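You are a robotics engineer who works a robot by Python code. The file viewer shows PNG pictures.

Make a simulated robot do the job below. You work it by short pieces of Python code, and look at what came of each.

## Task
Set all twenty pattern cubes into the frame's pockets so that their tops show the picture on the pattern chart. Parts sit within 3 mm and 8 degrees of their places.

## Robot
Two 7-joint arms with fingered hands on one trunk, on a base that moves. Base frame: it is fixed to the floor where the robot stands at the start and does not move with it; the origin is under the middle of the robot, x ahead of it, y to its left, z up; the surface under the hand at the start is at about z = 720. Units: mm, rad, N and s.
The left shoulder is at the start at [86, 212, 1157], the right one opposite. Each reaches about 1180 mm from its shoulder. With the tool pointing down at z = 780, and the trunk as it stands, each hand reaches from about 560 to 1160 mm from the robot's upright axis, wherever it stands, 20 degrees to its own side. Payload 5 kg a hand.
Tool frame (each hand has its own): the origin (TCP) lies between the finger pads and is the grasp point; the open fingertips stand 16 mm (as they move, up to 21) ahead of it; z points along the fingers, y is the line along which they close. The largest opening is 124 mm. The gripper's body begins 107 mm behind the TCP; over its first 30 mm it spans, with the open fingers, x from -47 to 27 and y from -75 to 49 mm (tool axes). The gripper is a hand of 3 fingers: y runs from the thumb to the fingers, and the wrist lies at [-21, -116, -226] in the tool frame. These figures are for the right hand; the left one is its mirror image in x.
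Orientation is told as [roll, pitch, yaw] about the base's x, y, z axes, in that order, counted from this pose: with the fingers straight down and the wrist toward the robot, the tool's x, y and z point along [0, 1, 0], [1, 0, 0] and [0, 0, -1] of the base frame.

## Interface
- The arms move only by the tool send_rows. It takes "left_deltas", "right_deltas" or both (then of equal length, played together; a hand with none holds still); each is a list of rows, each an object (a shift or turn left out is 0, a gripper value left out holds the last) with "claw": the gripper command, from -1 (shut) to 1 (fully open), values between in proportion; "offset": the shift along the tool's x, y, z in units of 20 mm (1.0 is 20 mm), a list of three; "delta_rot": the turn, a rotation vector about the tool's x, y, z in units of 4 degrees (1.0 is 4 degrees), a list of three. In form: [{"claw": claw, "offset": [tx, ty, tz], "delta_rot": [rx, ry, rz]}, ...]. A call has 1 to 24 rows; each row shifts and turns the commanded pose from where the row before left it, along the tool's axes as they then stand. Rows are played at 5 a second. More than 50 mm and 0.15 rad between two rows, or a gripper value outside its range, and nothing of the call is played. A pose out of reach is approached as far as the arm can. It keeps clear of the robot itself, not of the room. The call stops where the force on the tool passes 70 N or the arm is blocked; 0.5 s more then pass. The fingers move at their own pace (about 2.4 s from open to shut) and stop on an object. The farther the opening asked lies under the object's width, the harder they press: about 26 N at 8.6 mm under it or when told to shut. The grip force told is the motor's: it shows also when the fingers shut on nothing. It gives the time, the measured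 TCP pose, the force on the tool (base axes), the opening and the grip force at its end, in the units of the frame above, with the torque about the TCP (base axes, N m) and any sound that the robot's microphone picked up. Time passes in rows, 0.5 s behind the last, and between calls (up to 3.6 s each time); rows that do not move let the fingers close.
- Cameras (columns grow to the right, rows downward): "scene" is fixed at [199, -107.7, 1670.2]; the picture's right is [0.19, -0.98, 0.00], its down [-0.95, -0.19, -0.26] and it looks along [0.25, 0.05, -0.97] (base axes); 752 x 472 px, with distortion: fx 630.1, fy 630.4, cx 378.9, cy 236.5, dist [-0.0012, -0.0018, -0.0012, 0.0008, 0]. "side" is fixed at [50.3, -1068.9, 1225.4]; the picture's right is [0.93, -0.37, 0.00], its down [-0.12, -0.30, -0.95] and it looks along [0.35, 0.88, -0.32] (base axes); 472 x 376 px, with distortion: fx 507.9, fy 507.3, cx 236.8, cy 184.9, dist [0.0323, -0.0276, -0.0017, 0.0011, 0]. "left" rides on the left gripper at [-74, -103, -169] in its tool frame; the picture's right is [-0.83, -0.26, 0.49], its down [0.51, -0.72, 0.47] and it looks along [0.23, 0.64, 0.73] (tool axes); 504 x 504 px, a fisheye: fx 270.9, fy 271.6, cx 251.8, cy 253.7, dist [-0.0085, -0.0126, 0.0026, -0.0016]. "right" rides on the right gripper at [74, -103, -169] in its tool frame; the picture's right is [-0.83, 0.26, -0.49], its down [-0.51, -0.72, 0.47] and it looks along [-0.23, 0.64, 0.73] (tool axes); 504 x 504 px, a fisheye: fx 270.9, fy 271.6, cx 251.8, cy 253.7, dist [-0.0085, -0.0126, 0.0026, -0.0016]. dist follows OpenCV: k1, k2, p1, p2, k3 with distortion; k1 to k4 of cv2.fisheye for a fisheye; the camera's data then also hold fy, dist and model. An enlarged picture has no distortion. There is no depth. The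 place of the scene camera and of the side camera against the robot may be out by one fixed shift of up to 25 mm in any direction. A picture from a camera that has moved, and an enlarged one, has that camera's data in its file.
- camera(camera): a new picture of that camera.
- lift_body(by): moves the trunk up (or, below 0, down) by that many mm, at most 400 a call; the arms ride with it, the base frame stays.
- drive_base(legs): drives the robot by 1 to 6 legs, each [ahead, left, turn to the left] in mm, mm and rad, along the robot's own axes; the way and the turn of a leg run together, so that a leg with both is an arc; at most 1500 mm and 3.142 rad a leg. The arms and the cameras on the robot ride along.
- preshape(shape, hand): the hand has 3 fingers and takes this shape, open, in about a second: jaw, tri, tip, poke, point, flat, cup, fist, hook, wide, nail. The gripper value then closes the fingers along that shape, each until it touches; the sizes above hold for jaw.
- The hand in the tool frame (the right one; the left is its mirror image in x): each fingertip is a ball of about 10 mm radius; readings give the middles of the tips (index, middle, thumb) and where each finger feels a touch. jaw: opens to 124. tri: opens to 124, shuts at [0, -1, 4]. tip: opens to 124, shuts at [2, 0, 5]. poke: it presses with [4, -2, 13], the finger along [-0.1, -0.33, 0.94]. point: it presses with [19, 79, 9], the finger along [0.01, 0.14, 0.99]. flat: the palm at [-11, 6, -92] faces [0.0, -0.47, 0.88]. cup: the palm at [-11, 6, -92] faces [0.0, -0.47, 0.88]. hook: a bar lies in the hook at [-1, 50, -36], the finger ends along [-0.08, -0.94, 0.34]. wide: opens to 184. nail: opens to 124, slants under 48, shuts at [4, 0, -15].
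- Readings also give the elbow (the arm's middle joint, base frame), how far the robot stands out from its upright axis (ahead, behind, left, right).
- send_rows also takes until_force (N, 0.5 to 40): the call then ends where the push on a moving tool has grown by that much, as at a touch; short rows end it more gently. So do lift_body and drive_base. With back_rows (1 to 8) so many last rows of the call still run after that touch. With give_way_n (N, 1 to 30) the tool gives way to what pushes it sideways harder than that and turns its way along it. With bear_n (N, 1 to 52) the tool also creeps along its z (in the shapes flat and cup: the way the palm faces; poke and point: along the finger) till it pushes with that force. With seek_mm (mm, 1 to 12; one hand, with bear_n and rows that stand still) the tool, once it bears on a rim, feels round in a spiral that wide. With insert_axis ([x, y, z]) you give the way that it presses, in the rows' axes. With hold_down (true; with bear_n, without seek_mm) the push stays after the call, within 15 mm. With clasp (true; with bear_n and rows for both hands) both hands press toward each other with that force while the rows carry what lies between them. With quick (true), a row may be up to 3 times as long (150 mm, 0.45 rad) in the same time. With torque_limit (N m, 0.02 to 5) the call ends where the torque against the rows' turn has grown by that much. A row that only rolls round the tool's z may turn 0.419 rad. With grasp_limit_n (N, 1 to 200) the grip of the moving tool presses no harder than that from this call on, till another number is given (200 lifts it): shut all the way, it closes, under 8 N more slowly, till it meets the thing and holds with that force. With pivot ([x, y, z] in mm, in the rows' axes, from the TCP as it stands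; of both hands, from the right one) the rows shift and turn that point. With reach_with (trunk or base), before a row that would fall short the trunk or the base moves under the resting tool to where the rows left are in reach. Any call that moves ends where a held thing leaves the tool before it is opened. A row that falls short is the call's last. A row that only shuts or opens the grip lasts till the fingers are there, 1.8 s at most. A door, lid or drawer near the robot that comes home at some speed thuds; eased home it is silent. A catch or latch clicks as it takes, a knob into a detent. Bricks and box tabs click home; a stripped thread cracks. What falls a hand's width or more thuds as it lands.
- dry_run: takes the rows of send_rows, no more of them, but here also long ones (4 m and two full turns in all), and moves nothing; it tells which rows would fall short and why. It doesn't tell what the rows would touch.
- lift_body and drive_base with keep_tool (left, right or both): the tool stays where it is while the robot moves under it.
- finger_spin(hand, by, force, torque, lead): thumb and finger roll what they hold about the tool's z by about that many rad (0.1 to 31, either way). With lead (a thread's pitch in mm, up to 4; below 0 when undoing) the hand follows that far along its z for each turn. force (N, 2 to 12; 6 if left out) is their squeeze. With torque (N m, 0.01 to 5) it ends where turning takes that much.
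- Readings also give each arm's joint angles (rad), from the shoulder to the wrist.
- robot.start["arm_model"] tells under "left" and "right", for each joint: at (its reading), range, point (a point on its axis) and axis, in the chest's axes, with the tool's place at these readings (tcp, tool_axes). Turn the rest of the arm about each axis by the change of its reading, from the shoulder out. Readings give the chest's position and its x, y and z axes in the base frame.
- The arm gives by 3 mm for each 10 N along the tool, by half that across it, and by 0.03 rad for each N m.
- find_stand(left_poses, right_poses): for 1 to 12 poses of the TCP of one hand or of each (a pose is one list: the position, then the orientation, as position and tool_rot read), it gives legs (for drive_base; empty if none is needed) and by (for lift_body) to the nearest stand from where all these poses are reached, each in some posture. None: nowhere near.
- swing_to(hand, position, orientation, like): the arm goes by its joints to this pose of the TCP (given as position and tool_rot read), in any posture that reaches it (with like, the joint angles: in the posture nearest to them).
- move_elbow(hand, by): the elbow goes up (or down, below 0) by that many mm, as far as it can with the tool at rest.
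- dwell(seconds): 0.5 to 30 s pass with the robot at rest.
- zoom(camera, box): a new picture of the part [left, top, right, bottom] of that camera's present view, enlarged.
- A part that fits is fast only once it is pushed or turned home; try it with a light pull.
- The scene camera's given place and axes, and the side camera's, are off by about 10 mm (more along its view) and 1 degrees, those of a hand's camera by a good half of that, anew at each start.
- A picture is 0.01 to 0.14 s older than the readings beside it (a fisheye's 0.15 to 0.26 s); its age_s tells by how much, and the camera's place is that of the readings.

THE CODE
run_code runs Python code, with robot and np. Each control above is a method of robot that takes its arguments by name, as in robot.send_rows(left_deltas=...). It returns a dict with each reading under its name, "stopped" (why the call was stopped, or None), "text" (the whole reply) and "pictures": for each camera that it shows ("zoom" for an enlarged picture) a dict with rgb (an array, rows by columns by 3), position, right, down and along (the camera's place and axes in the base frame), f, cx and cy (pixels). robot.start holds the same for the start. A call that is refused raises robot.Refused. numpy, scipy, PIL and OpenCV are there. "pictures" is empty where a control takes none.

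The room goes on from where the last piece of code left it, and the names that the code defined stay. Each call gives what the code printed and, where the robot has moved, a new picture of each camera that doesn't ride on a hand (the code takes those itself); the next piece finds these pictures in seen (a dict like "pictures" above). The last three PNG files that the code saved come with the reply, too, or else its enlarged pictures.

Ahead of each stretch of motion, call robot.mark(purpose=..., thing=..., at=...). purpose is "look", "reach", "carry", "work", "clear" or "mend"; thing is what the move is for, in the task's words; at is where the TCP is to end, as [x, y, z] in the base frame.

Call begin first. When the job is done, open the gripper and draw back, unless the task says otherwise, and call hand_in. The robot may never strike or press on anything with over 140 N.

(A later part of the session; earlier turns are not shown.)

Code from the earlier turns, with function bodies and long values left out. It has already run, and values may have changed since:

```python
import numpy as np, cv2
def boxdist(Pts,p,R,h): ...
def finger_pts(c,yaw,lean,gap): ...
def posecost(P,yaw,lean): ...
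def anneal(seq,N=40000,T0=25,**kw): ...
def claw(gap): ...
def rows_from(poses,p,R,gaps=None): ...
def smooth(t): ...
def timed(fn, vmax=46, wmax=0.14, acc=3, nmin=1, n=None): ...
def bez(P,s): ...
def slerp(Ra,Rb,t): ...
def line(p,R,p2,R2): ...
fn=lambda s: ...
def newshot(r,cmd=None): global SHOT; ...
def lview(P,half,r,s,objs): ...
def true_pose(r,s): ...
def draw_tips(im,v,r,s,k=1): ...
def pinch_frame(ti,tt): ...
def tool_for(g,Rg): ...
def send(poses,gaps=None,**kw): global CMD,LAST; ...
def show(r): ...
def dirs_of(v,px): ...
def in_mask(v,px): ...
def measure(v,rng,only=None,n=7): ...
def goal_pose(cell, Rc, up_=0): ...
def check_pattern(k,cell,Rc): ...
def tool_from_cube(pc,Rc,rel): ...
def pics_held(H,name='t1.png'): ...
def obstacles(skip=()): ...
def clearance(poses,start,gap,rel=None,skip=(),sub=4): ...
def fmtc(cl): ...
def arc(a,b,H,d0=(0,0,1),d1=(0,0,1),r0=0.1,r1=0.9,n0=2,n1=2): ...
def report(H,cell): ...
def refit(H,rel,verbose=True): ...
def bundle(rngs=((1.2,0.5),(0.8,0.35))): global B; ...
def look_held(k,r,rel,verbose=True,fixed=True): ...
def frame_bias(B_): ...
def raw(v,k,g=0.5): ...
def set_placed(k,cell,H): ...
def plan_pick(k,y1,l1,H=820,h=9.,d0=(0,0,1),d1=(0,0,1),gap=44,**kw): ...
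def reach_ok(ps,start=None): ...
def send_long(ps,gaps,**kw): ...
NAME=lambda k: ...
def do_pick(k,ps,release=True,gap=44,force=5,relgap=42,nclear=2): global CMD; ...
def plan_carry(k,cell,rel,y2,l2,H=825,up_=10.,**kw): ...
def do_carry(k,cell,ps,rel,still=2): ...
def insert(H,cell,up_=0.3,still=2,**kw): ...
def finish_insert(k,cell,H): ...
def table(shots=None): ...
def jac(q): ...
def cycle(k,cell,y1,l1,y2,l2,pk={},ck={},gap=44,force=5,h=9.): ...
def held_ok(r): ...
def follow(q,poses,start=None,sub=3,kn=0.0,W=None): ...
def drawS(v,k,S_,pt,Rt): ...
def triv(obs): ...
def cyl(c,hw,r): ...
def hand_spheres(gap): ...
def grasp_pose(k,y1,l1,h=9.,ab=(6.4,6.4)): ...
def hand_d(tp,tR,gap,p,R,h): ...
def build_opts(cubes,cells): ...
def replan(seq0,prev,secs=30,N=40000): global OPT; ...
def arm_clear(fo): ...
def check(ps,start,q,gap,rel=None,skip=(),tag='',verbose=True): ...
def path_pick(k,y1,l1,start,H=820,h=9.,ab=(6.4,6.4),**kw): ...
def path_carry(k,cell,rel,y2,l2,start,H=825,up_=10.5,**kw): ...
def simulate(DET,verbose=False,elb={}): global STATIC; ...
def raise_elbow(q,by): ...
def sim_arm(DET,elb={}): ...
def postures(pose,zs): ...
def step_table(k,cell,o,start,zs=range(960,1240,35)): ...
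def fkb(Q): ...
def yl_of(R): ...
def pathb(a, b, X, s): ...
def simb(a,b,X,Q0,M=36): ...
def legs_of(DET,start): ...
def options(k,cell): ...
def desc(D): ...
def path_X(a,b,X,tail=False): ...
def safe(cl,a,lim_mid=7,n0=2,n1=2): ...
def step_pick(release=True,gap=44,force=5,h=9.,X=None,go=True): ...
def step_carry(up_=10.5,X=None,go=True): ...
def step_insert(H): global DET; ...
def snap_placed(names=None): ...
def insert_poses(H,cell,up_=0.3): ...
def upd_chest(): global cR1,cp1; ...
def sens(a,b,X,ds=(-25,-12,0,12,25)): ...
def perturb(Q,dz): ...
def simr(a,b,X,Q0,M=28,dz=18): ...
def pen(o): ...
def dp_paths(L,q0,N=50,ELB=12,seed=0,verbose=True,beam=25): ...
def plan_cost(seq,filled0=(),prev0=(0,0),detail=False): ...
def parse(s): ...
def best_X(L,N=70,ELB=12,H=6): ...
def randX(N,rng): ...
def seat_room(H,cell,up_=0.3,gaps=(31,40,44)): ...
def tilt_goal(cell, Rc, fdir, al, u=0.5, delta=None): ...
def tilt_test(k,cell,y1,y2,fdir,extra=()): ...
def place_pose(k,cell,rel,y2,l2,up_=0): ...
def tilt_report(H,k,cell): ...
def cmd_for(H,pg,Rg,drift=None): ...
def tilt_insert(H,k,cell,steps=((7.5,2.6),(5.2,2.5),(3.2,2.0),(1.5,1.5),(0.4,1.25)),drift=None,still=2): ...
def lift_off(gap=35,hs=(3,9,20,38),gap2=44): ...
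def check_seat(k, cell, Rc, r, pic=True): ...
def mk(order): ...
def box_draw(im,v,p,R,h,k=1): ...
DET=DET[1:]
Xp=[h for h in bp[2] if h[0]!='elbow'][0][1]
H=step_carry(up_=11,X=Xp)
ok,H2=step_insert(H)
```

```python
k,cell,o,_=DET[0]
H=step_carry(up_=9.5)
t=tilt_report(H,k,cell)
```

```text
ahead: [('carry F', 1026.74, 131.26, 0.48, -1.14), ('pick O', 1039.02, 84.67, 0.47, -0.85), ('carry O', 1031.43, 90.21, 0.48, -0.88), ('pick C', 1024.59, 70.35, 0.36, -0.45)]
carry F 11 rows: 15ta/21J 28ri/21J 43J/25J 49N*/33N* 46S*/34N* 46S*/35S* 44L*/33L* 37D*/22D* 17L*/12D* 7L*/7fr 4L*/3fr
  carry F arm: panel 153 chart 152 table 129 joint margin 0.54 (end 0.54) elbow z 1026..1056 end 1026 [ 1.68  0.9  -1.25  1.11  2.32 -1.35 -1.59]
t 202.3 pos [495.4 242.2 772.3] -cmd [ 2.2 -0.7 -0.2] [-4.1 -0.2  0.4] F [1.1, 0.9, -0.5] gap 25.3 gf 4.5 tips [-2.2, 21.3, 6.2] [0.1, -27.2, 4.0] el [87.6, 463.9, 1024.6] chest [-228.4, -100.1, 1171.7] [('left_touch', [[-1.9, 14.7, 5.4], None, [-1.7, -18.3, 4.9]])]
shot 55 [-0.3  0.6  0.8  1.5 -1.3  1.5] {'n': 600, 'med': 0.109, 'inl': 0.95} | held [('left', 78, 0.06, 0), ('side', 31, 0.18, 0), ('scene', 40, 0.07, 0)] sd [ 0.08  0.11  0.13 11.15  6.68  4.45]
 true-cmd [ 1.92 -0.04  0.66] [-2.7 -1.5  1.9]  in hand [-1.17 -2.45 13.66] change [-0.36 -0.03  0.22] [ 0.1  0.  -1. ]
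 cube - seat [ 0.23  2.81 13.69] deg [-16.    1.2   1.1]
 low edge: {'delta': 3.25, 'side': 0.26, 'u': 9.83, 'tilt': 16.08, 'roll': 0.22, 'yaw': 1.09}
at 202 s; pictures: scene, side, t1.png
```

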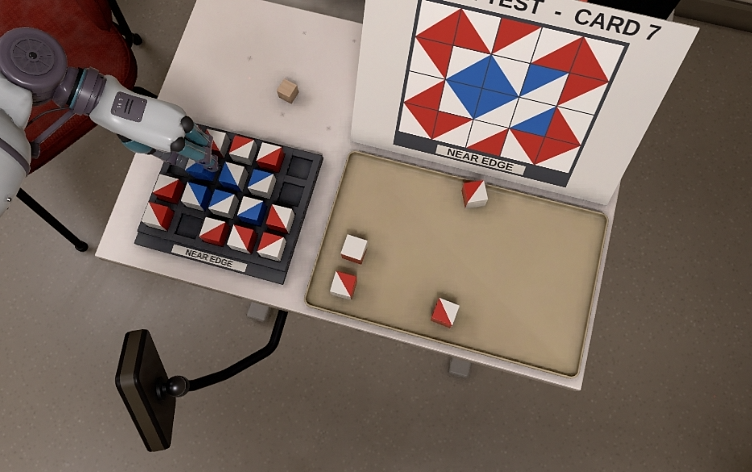

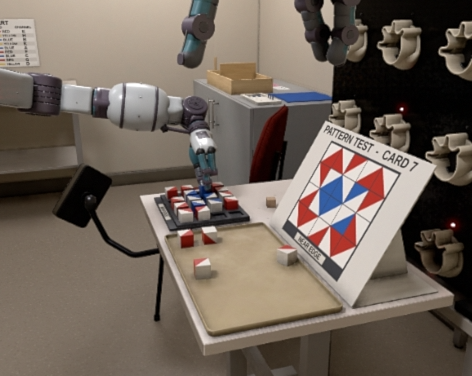

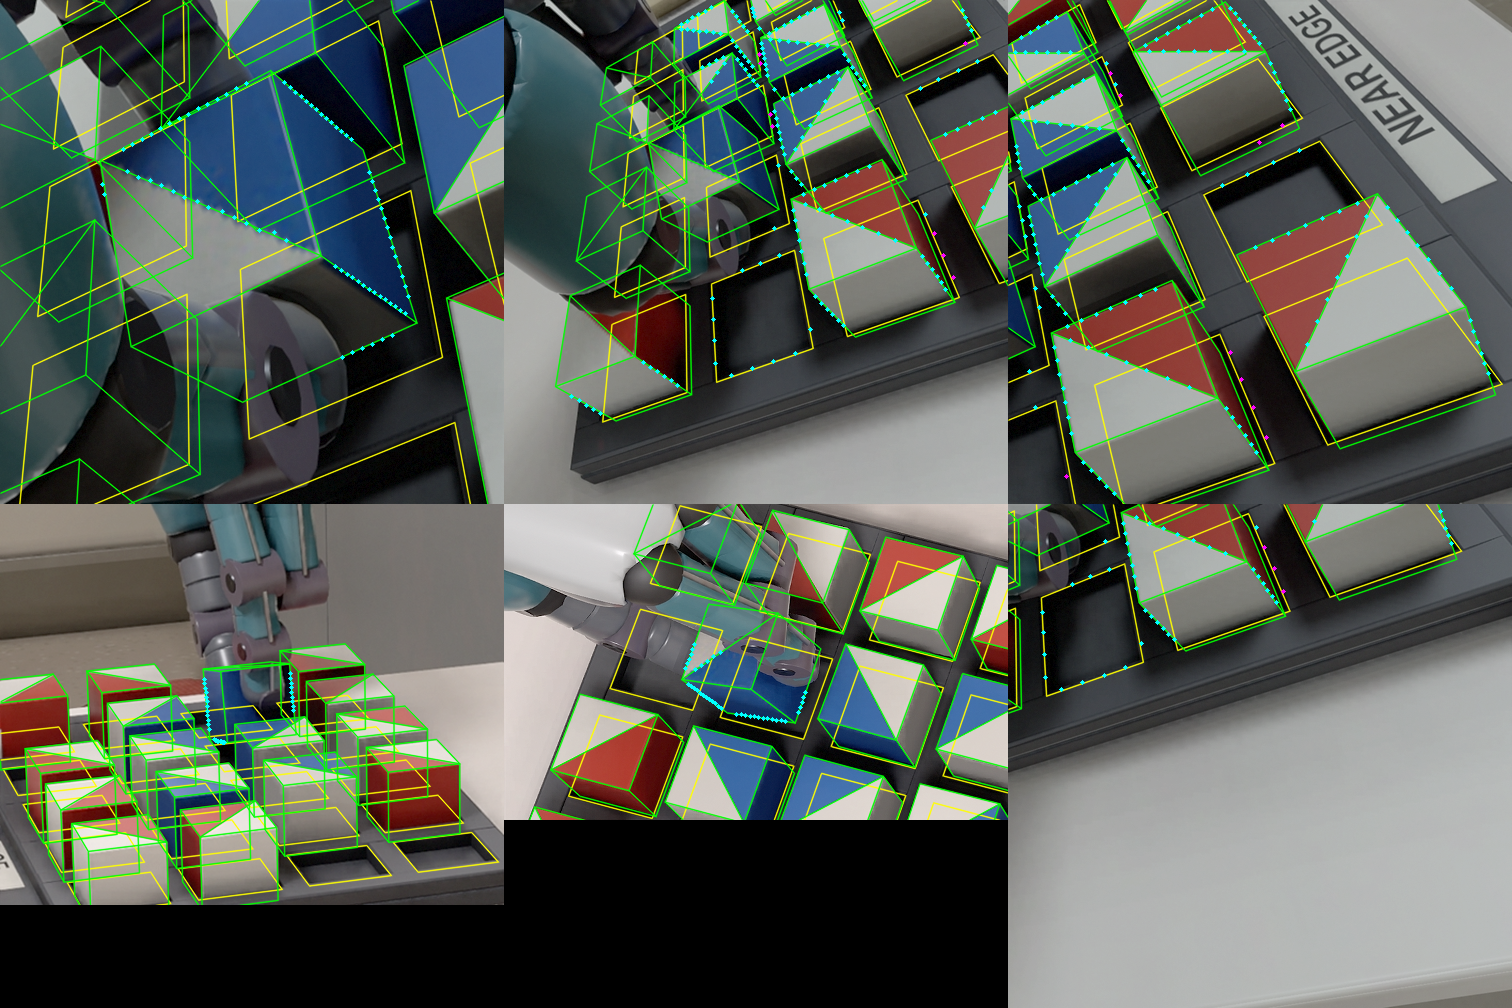

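```python
upd_chest()
H2,t=tilt_insert(H,k,cell,drift=np.array([-0.1,-0.4,-0.2]))
```

```text
panel 200.0
t 203.9 pos [494.7 244.8 763.6] -cmd [ 1.3 -0.4  0.4] [-4.5 -4.8  5.2] F [0.7, -2.3, 1.5] gap 24.9 gf 4.8 tips [-1.9, 22.1, 6.3] [0.6, -26.4, 4.3] el [85.0, 460.6, 1022.4] chest [-228.5, -100.4, 1171.7] [('left_touch', [[-1.3, 14.2, 6.0], None, [-1.3, -16.7, 3.8]])]
 mean force [0.36, -1.86, 0.66]
shot 56 [-0.6  0.4  0.5  2.  -2.3 -1.6] {'n': 507, 'med': 0.113, 'inl': 0.95} | held [('left', 63, 0.05, 0), ('side', 13, 0.16, 0), ('scene', 30, 0.09, 0)] sd [ 0.08  0.12  0.16 14.04  8.17  4.65]
 true-cmd [0.67 0.04 0.91] [-2.5 -7.1  3.5]  in hand [-1.02 -1.7  13.51] change [ 0.15  0.75 -0.15] [-0.4  0.5 -0.3]
 low edge: {'delta': 1.62, 'side': 0.78, 'u': 1.16, 'tilt': 16.34, 'roll': -0.74, 'yaw': 0.59}
at 204 s; pictures: scene, side, t1.png
```

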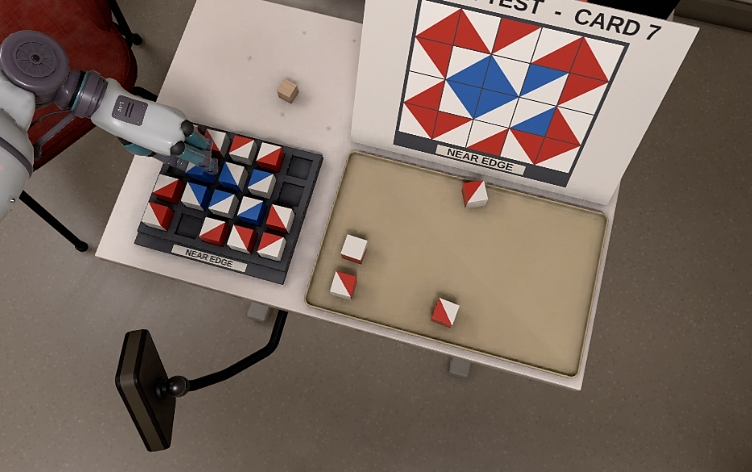

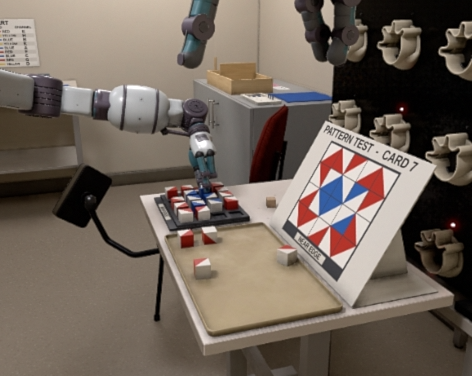

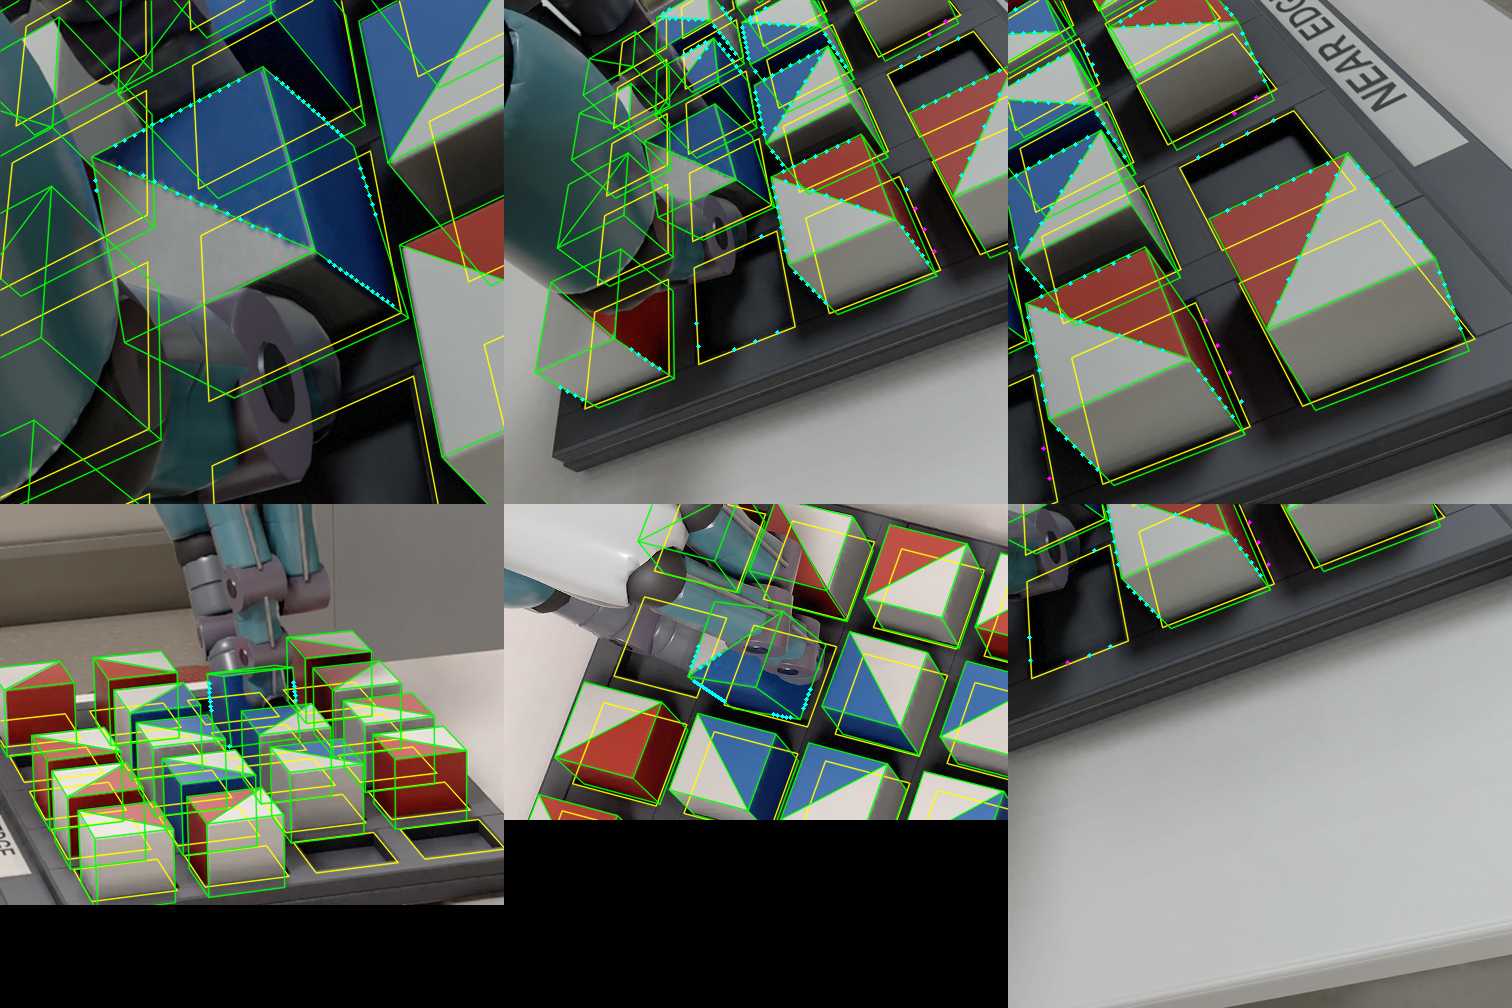

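```python
r=lift_off()
Cs=check_seat(k,cell,H2['Rc'],r)
```

```text
t 206.2 pos [493.6 246.2 800.2] -cmd [ 0.2  1.  -1. ] [-0.5 -4.9  3.1] F [0.5, 0.4, 0.0] gap 44.4 gf 0.0 tips [-0.2, 32.6, 5.6] [-0.6, -32.7, 3.0] el [83.2, 468.2, 1041.8] chest [-227.4, -100.3, 1169.9] []
 after release F [-0.27  0.63 -0.36] [ 0.5 -0.2  0.1] [('side', 43, 0.04), ('scene', 34, 0.05)]
at 206 s; pictures: scene, side, t1.png
```

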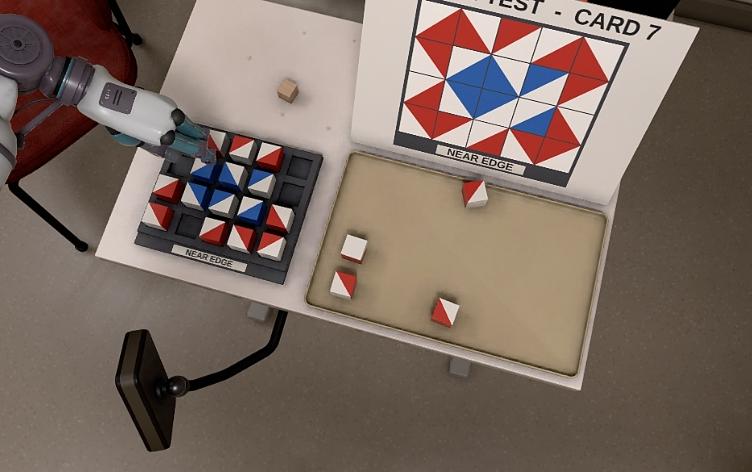

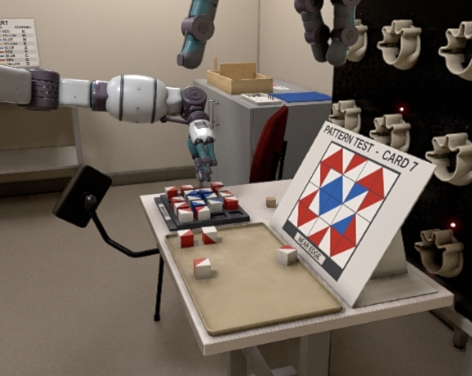

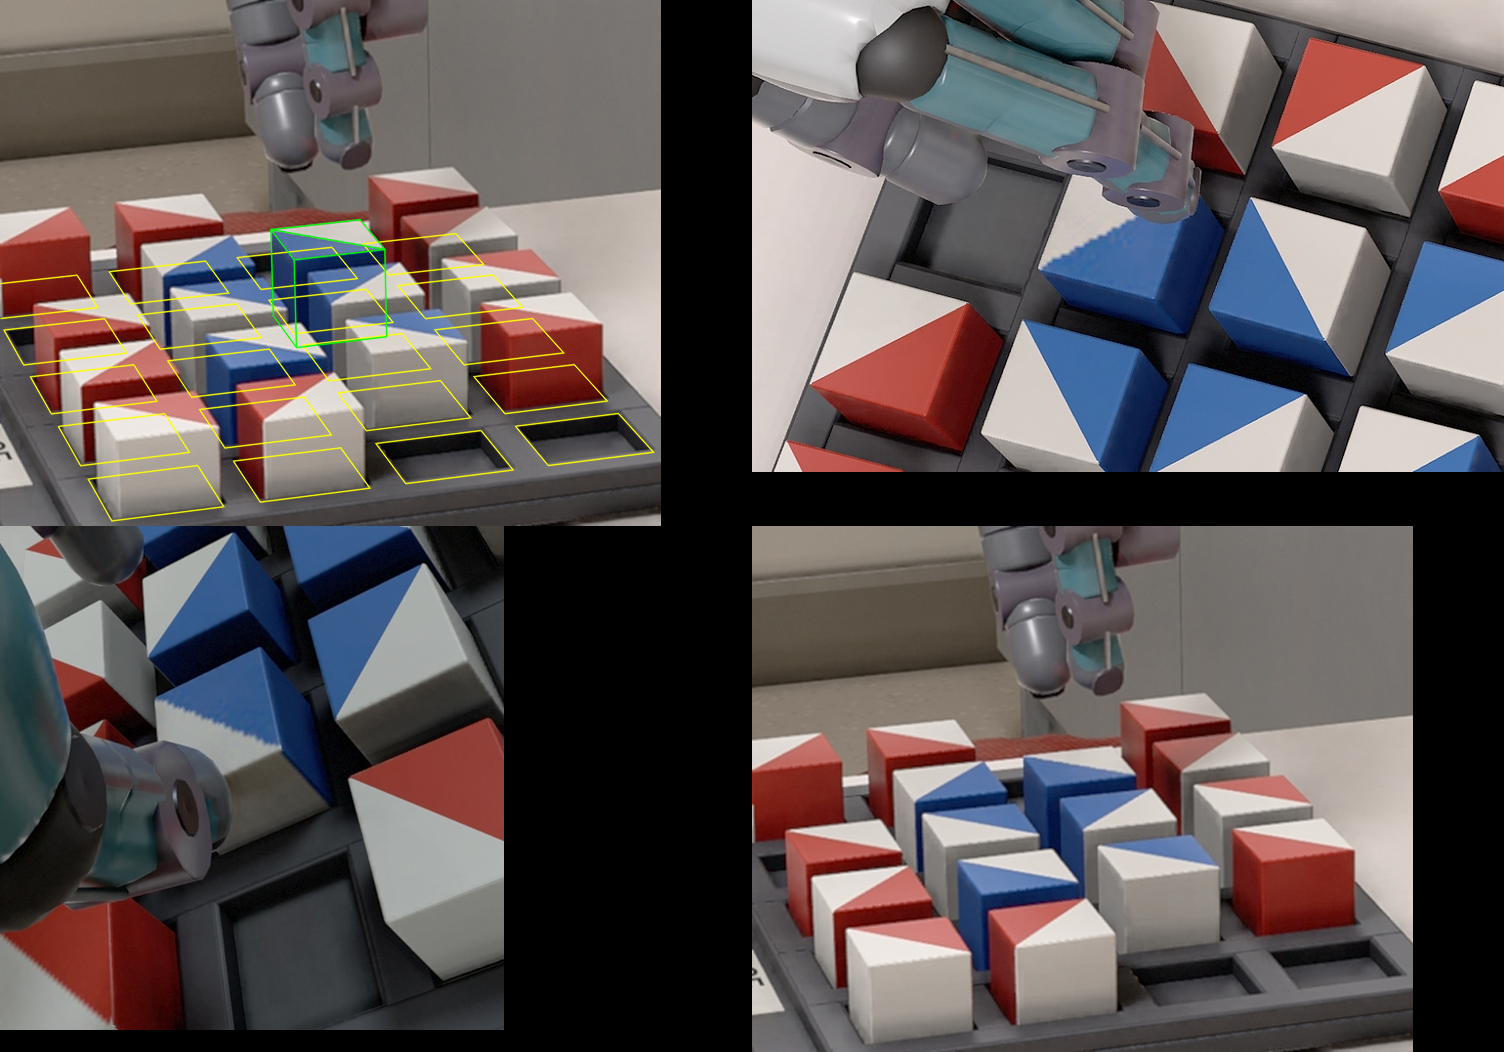

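```python
set_placed(k,cell,Cs); DET=DET[1:]
upd_chest(); vs=snap_placed(['G*','I*','D*','F*','L*','K*'])
print(DET[0])
G=step_pick(release=False,h=6.3)
```

```text
K* (0, 2) [ 0.77 -0.47] 0.5 {'n': 48, 'med': 0.033, 'inl': 1.0}
  L* (1, 2) [0.51 0.39] -0.5 {'n': 57, 'med': 0.039, 'inl': 1.0}
  D* (2, 1) [ 0.1  -0.68] -0.0 {'n': 57, 'med': 0.029, 'inl': 1.0}
  G* (2, 0) [ 0.67 -0.25] -0.4 {'n': 48, 'med': 0.026, 'inl': 0.98}
  I* (3, 0) [-0.01  0.14] 0.6 {'n': 57, 'med': 0.061, 'inl': 1.0}
  F* (1, 1) [-0.49  0.38] -0.0 {'n': 28, 'med': 0.044, 'inl': 1.0}
('O', (1, 0), (-94, 0, -94, 0, 0, None, 0, (9, 9)), 0)
 ahead: [('pick O', 1043.15, 87.87, 0.46, -0.85), ('carry O', 1033.36, 91.66, 0.48, -0.87), ('pick C', 1027.07, 74.41, 0.35, -0.47), ('carry C', 1102.09, 56.08, 0.33, -0.77)]
pick O 10 rows: 22F* 28F* 35F* 41A* 45P* 47M* 46M* 27O 6O 4O
  pick O arm: panel 102 chart 268 table 154 joint margin 0.54 (end 0.69) elbow z 1043..1069 end 1043 [ 1.78  0.86 -1.5   1.83  1.78 -0.92 -0.82]
t 209.9 pos [356.  -14.9 753.8] -cmd [1.  0.7 0.7] [-1.4 -7.2  6.7] F [-1.0, 0.0, -0.3] gap 30.3 gf 5.7 tips [-2.2, 23.7, 5.3] [-0.3, -25.5, 2.6] el [105.2, 450.3, 1040.7] chest [-228.1, -101.0, 1166.7] [('left_touch', [[-0.8, 17.5, 5.4], None, [0.4, -15.3, 4.3]])]
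shot 58 [-0.2 -0.5 -1.4 -2.4  0.2 -3.4] {'n': 18, 'med': 0.013, 'inl': 1.0} | held [('left', 35, 0.07, 0), ('side', 31, 0.1, 0), ('scene', 17, 0.1, 0)] sd [ 0.14  0.19  0.25 13.   13.2   5.97]
 true-cmd [ 0.75  0.13 -0.71] [-3.8 -7.   3.3]  in hand [ 0.18 -0.57 12.7 ] change [ 1.07  1.8  -0.9 ] [ 0.5 -1.  -0.2]
at 210 s; pictures: scene, side, 626_zoom.png, 627_zoom.png, 628_zoom.png
```

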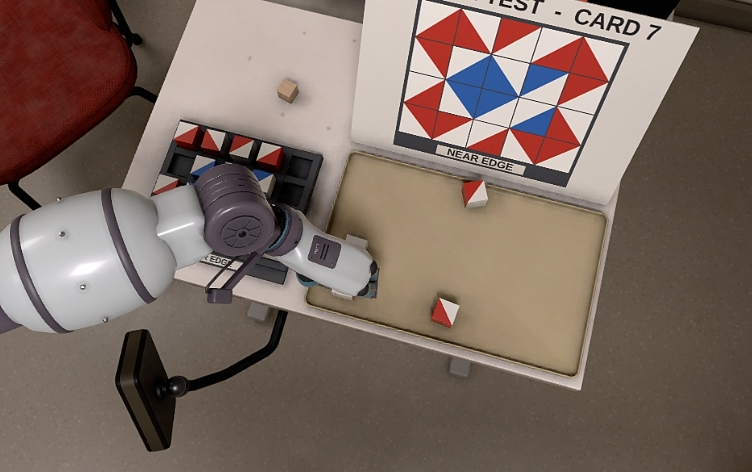

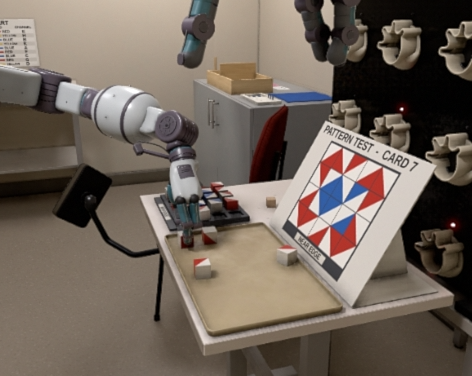

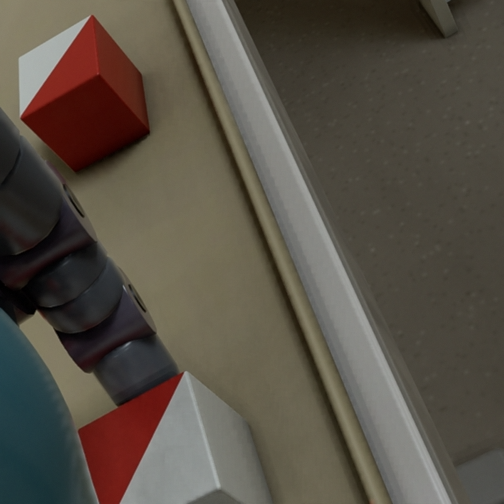

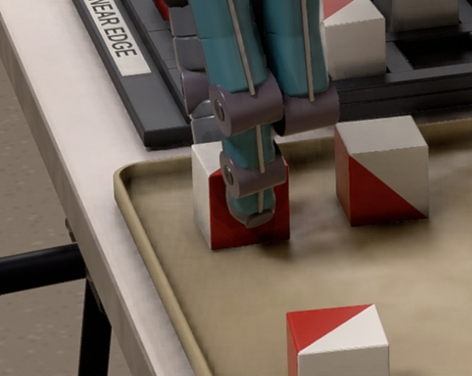

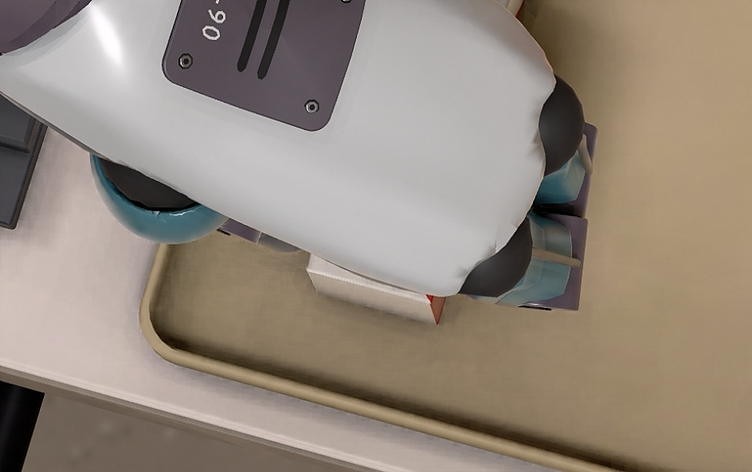

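```python
k,cell,o,_=DET[0]
H=step_carry(up_=9.5)
t=tilt_report(H,k,cell)
```

```text
ahead: [('carry O', 1028.86, 90.61, 0.48, -0.89), ('pick C', 1033.78, 80.64, 0.36, -0.5), ('carry C', 1105.98, 56.11, 0.32, -0.77), ('pick J', 1049.15, 40.94, 0.33, -0.25)]
carry O 12 rows: 16ta/25J 28ri/23J 44J/25J 39M*/30M* 42M*/31M* 45P*/35P* 46D*/36A* 43F*/33F* 34G*/20G* 17F*/10G* 7F*/7fr 5F*/3fr
  carry O arm: panel 108 chart 276 table 128 joint margin 0.53 (end 0.53) elbow z 1028..1062 end 1028 [ 1.7   0.9  -1.24  1.    2.33 -1.45 -1.69]
t 212.8 pos [495.9 289.6 771.8] -cmd [ 0.6 -0.8  0.6] [-2.1 -3.7 -1.5] F [0.6, -0.1, -0.8] gap 27.9 gf 5.4 tips [-2.2, 23.7, 5.3] [-0.3, -23.6, 3.7] el [86.9, 464.9, 1032.5] chest [-226.8, -100.9, 1169.1] [('left_touch', [[-0.8, 15.8, 5.0], None, [0.2, -16.3, 4.0]])]
shot 59 [-0.5  0.2 -0.1 -0.1  0.4 -1.7] {'n': 489, 'med': 0.102, 'inl': 0.97} | held [('left', 59, 0.13, 0), ('side', 33, 0.08, 0), ('scene', 46, 0.05, 0)] sd [ 0.08  0.12  0.15 11.14  6.96  5.52]
 true-cmd [ 0.06 -0.59  0.49] [-2.3 -3.3 -3.3]  in hand [ 0.67 -0.12 13.3 ] change [0.49 0.45 0.61] [-0.2  0.3  0.5]
 cube - seat [-0.79  1.67 13.3 ] deg [-16.3   0.6  -0.6]
 low edge: {'delta': 4.54, 'side': 0.58, 'u': 9.41, 'tilt': 16.32, 'roll': -0.64, 'yaw': -0.56}
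at 213 s; pictures: scene, side, t1.png
```

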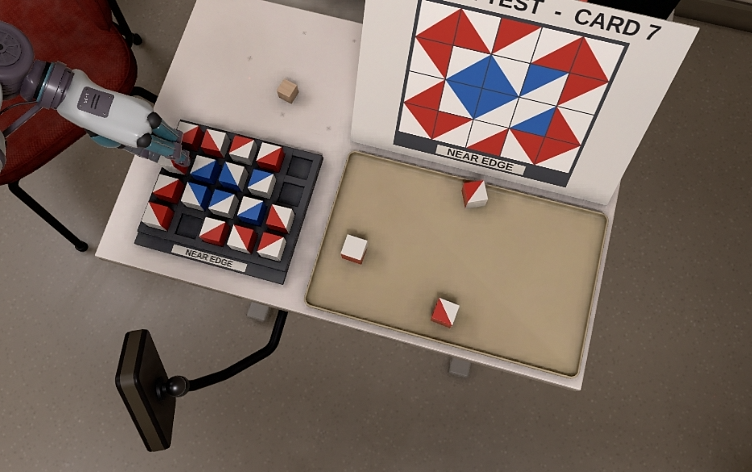

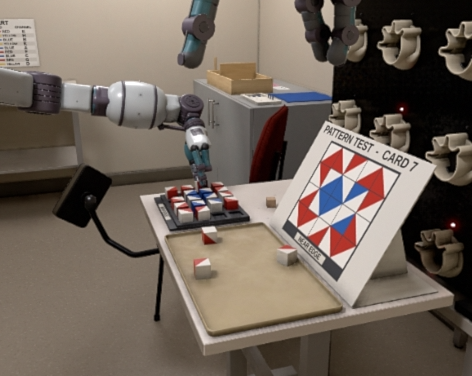

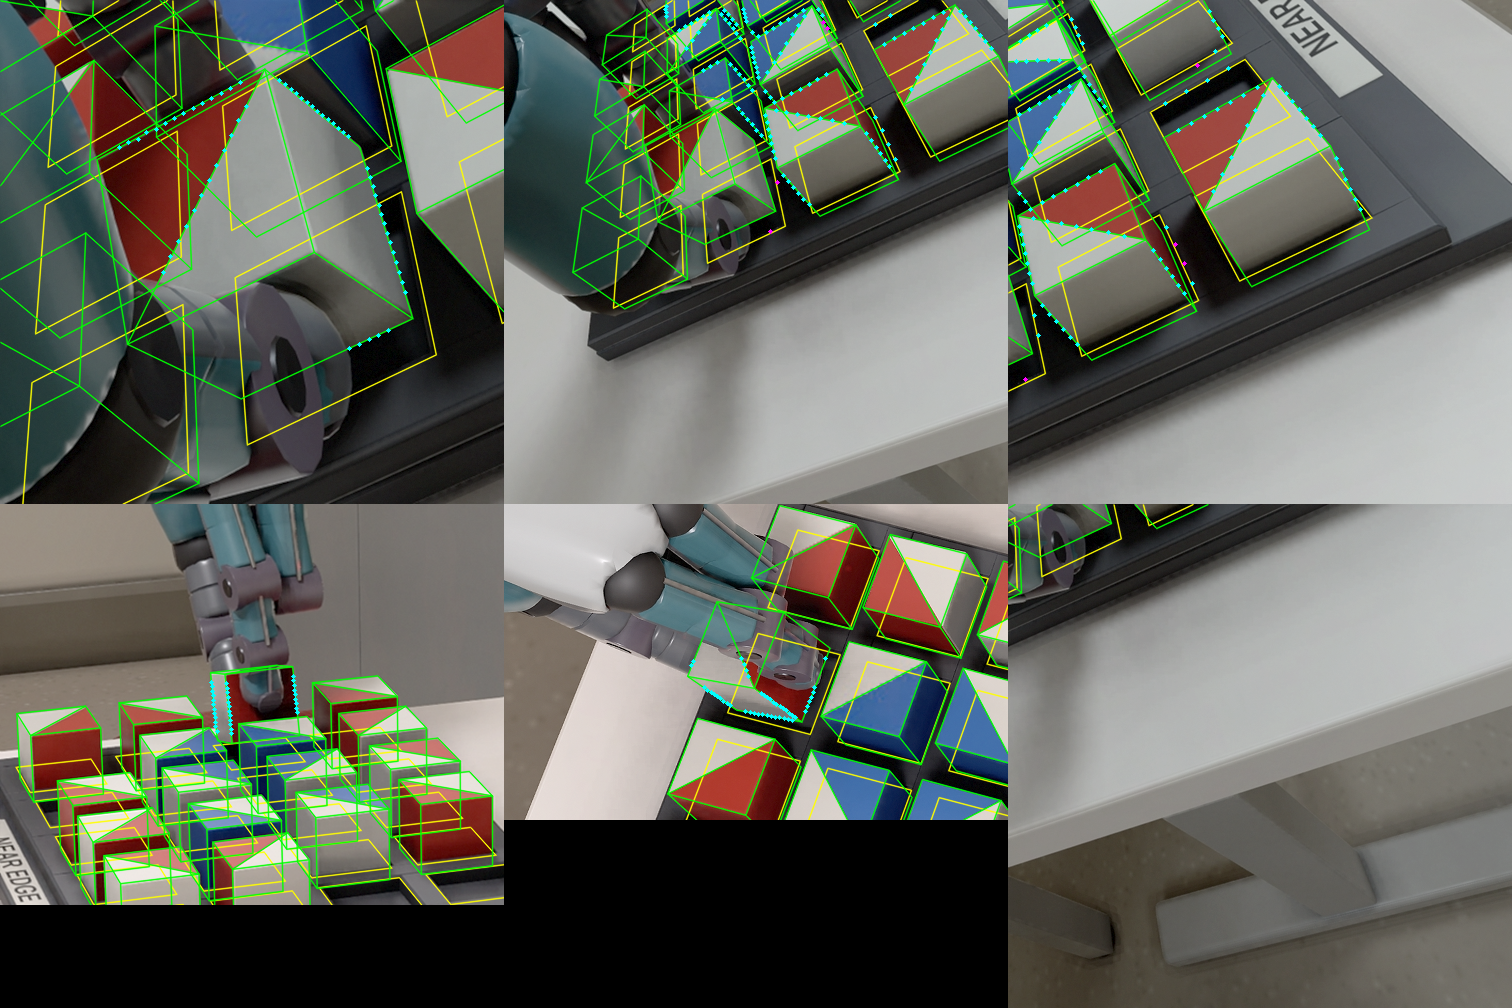

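```python
upd_chest()
H2,t=tilt_insert(H,k,cell,drift=np.array([0.5,0.2,0.2]))
```

```text
panel 219.0
t 214.4 pos [496.8 291.1 762.1] -cmd [ 0.8 -2.1  0.1] [-2.1 -3.3 -2. ] F [-0.1, -2.3, 0.5] gap 27.8 gf 4.9 tips [-2.2, 23.7, 5.3] [-0.3, -23.6, 3.7] el [83.2, 459.6, 1026.9] chest [-227.1, -101.2, 1169.1] [('left_touch', [[-1.1, 16.2, 5.1], None, [0.2, -15.9, 3.5]])]
 mean force [-0.19, -2.13, 1.03]
shot 60 [-0.6  1.9  0.2  0.6 -1.1 -1.4] {'n': 407, 'med': 0.093, 'inl': 0.97} | held [('left', 45, 0.06, 0), ('side', 24, 0.25, 0), ('scene', 37, 0.05, 0)] sd [ 0.09  0.13  0.17 13.41  8.24  5.48]
 true-cmd [ 0.16 -0.18  0.34] [-1.5 -4.4 -3.4]  in hand [ 0.57  0.57 13.25] change [-0.1   0.68 -0.06] [-0.6  0.7 -0.1]
 low edge: {'delta': 1.85, 'side': 0.29, 'u': 0.23, 'tilt': 16.49, 'roll': -0.69, 'yaw': 0.27}
at 214 s; pictures: scene, side, t1.png
```

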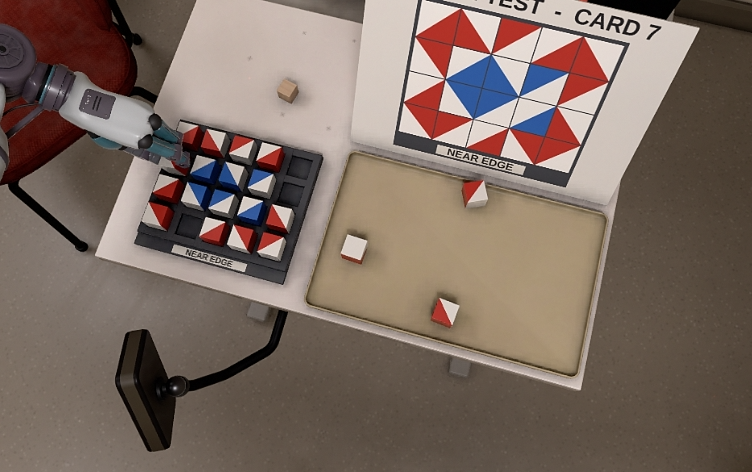

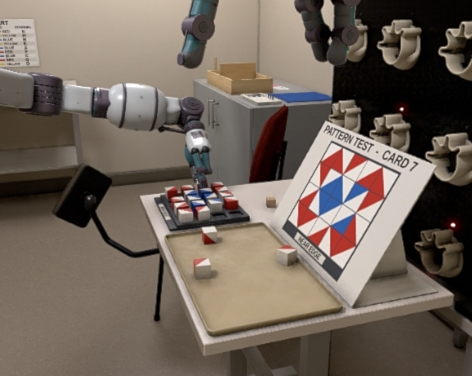

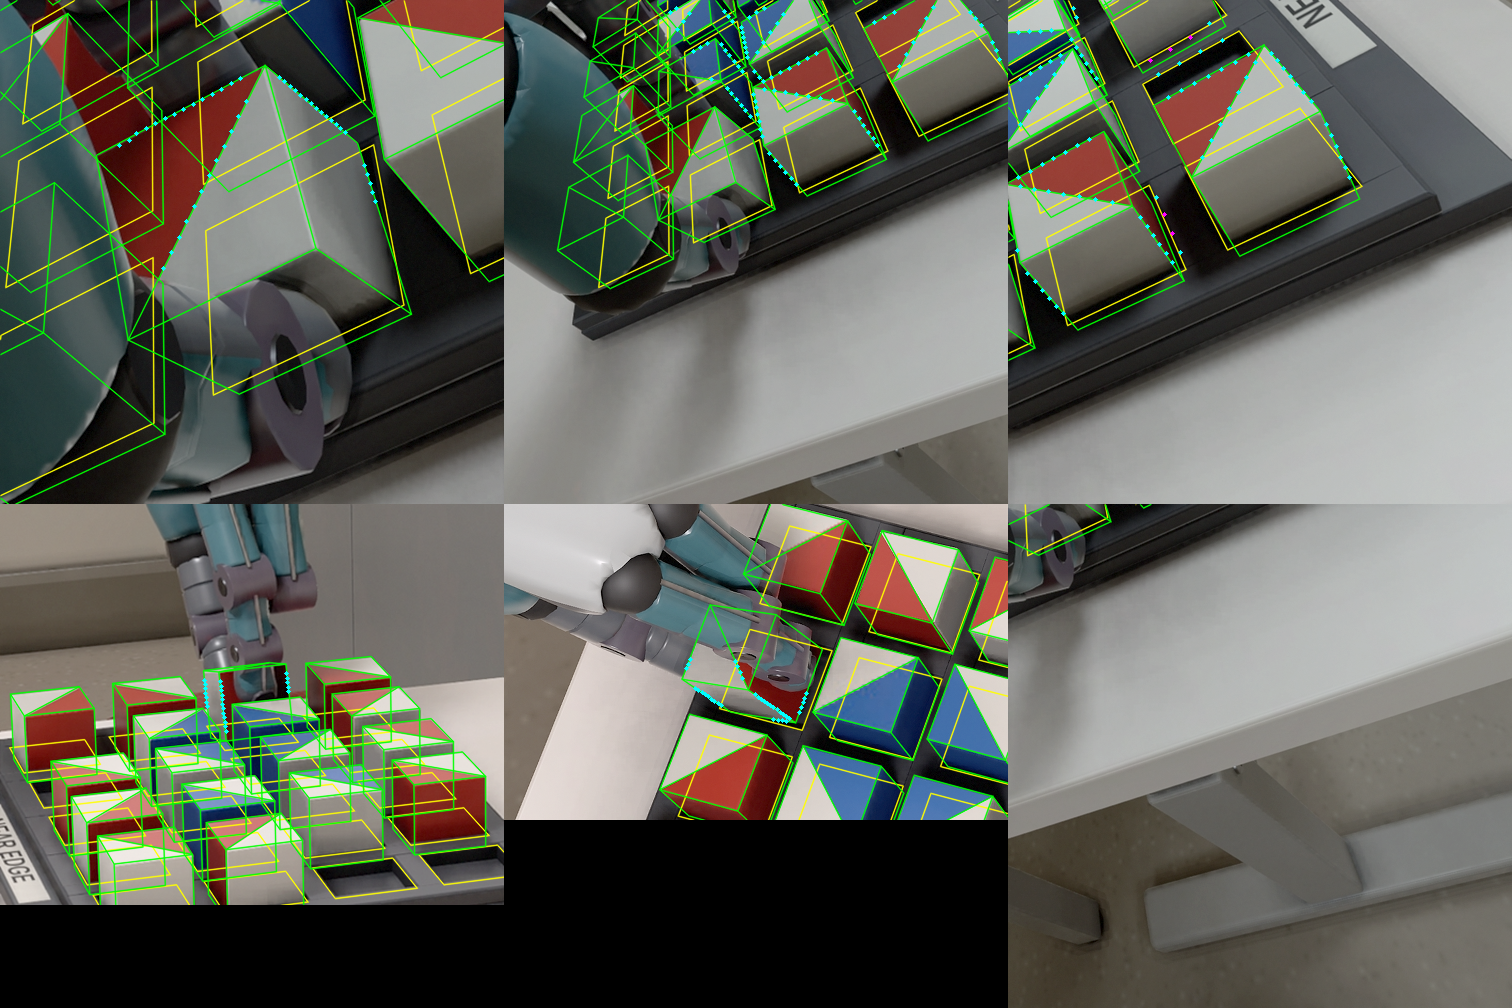

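```python
r=lift_off()
Cs=check_seat(k,cell,H2['Rc'],r)
```

```text
t 216.5 pos [496.6 292.1 799.8] -cmd [ 0.6 -1.1 -0.2] [-1.2 -7.1  0.2] F [-0.7, -0.2, -0.5] gap 41.9 gf 0.0 tips [-0.1, 32.2, 5.3] [-0.9, -33.5, 3.3] el [82.1, 470.1, 1045.1] chest [-228.7, -101.4, 1167.9] []
 after release O [-0.03  0.53 -0.52] [ 0.5 -0.1 -0.2] [('side', 52, 0.04), ('scene', 47, 0.04)]
at 217 s; pictures: scene, side, t1.png
```

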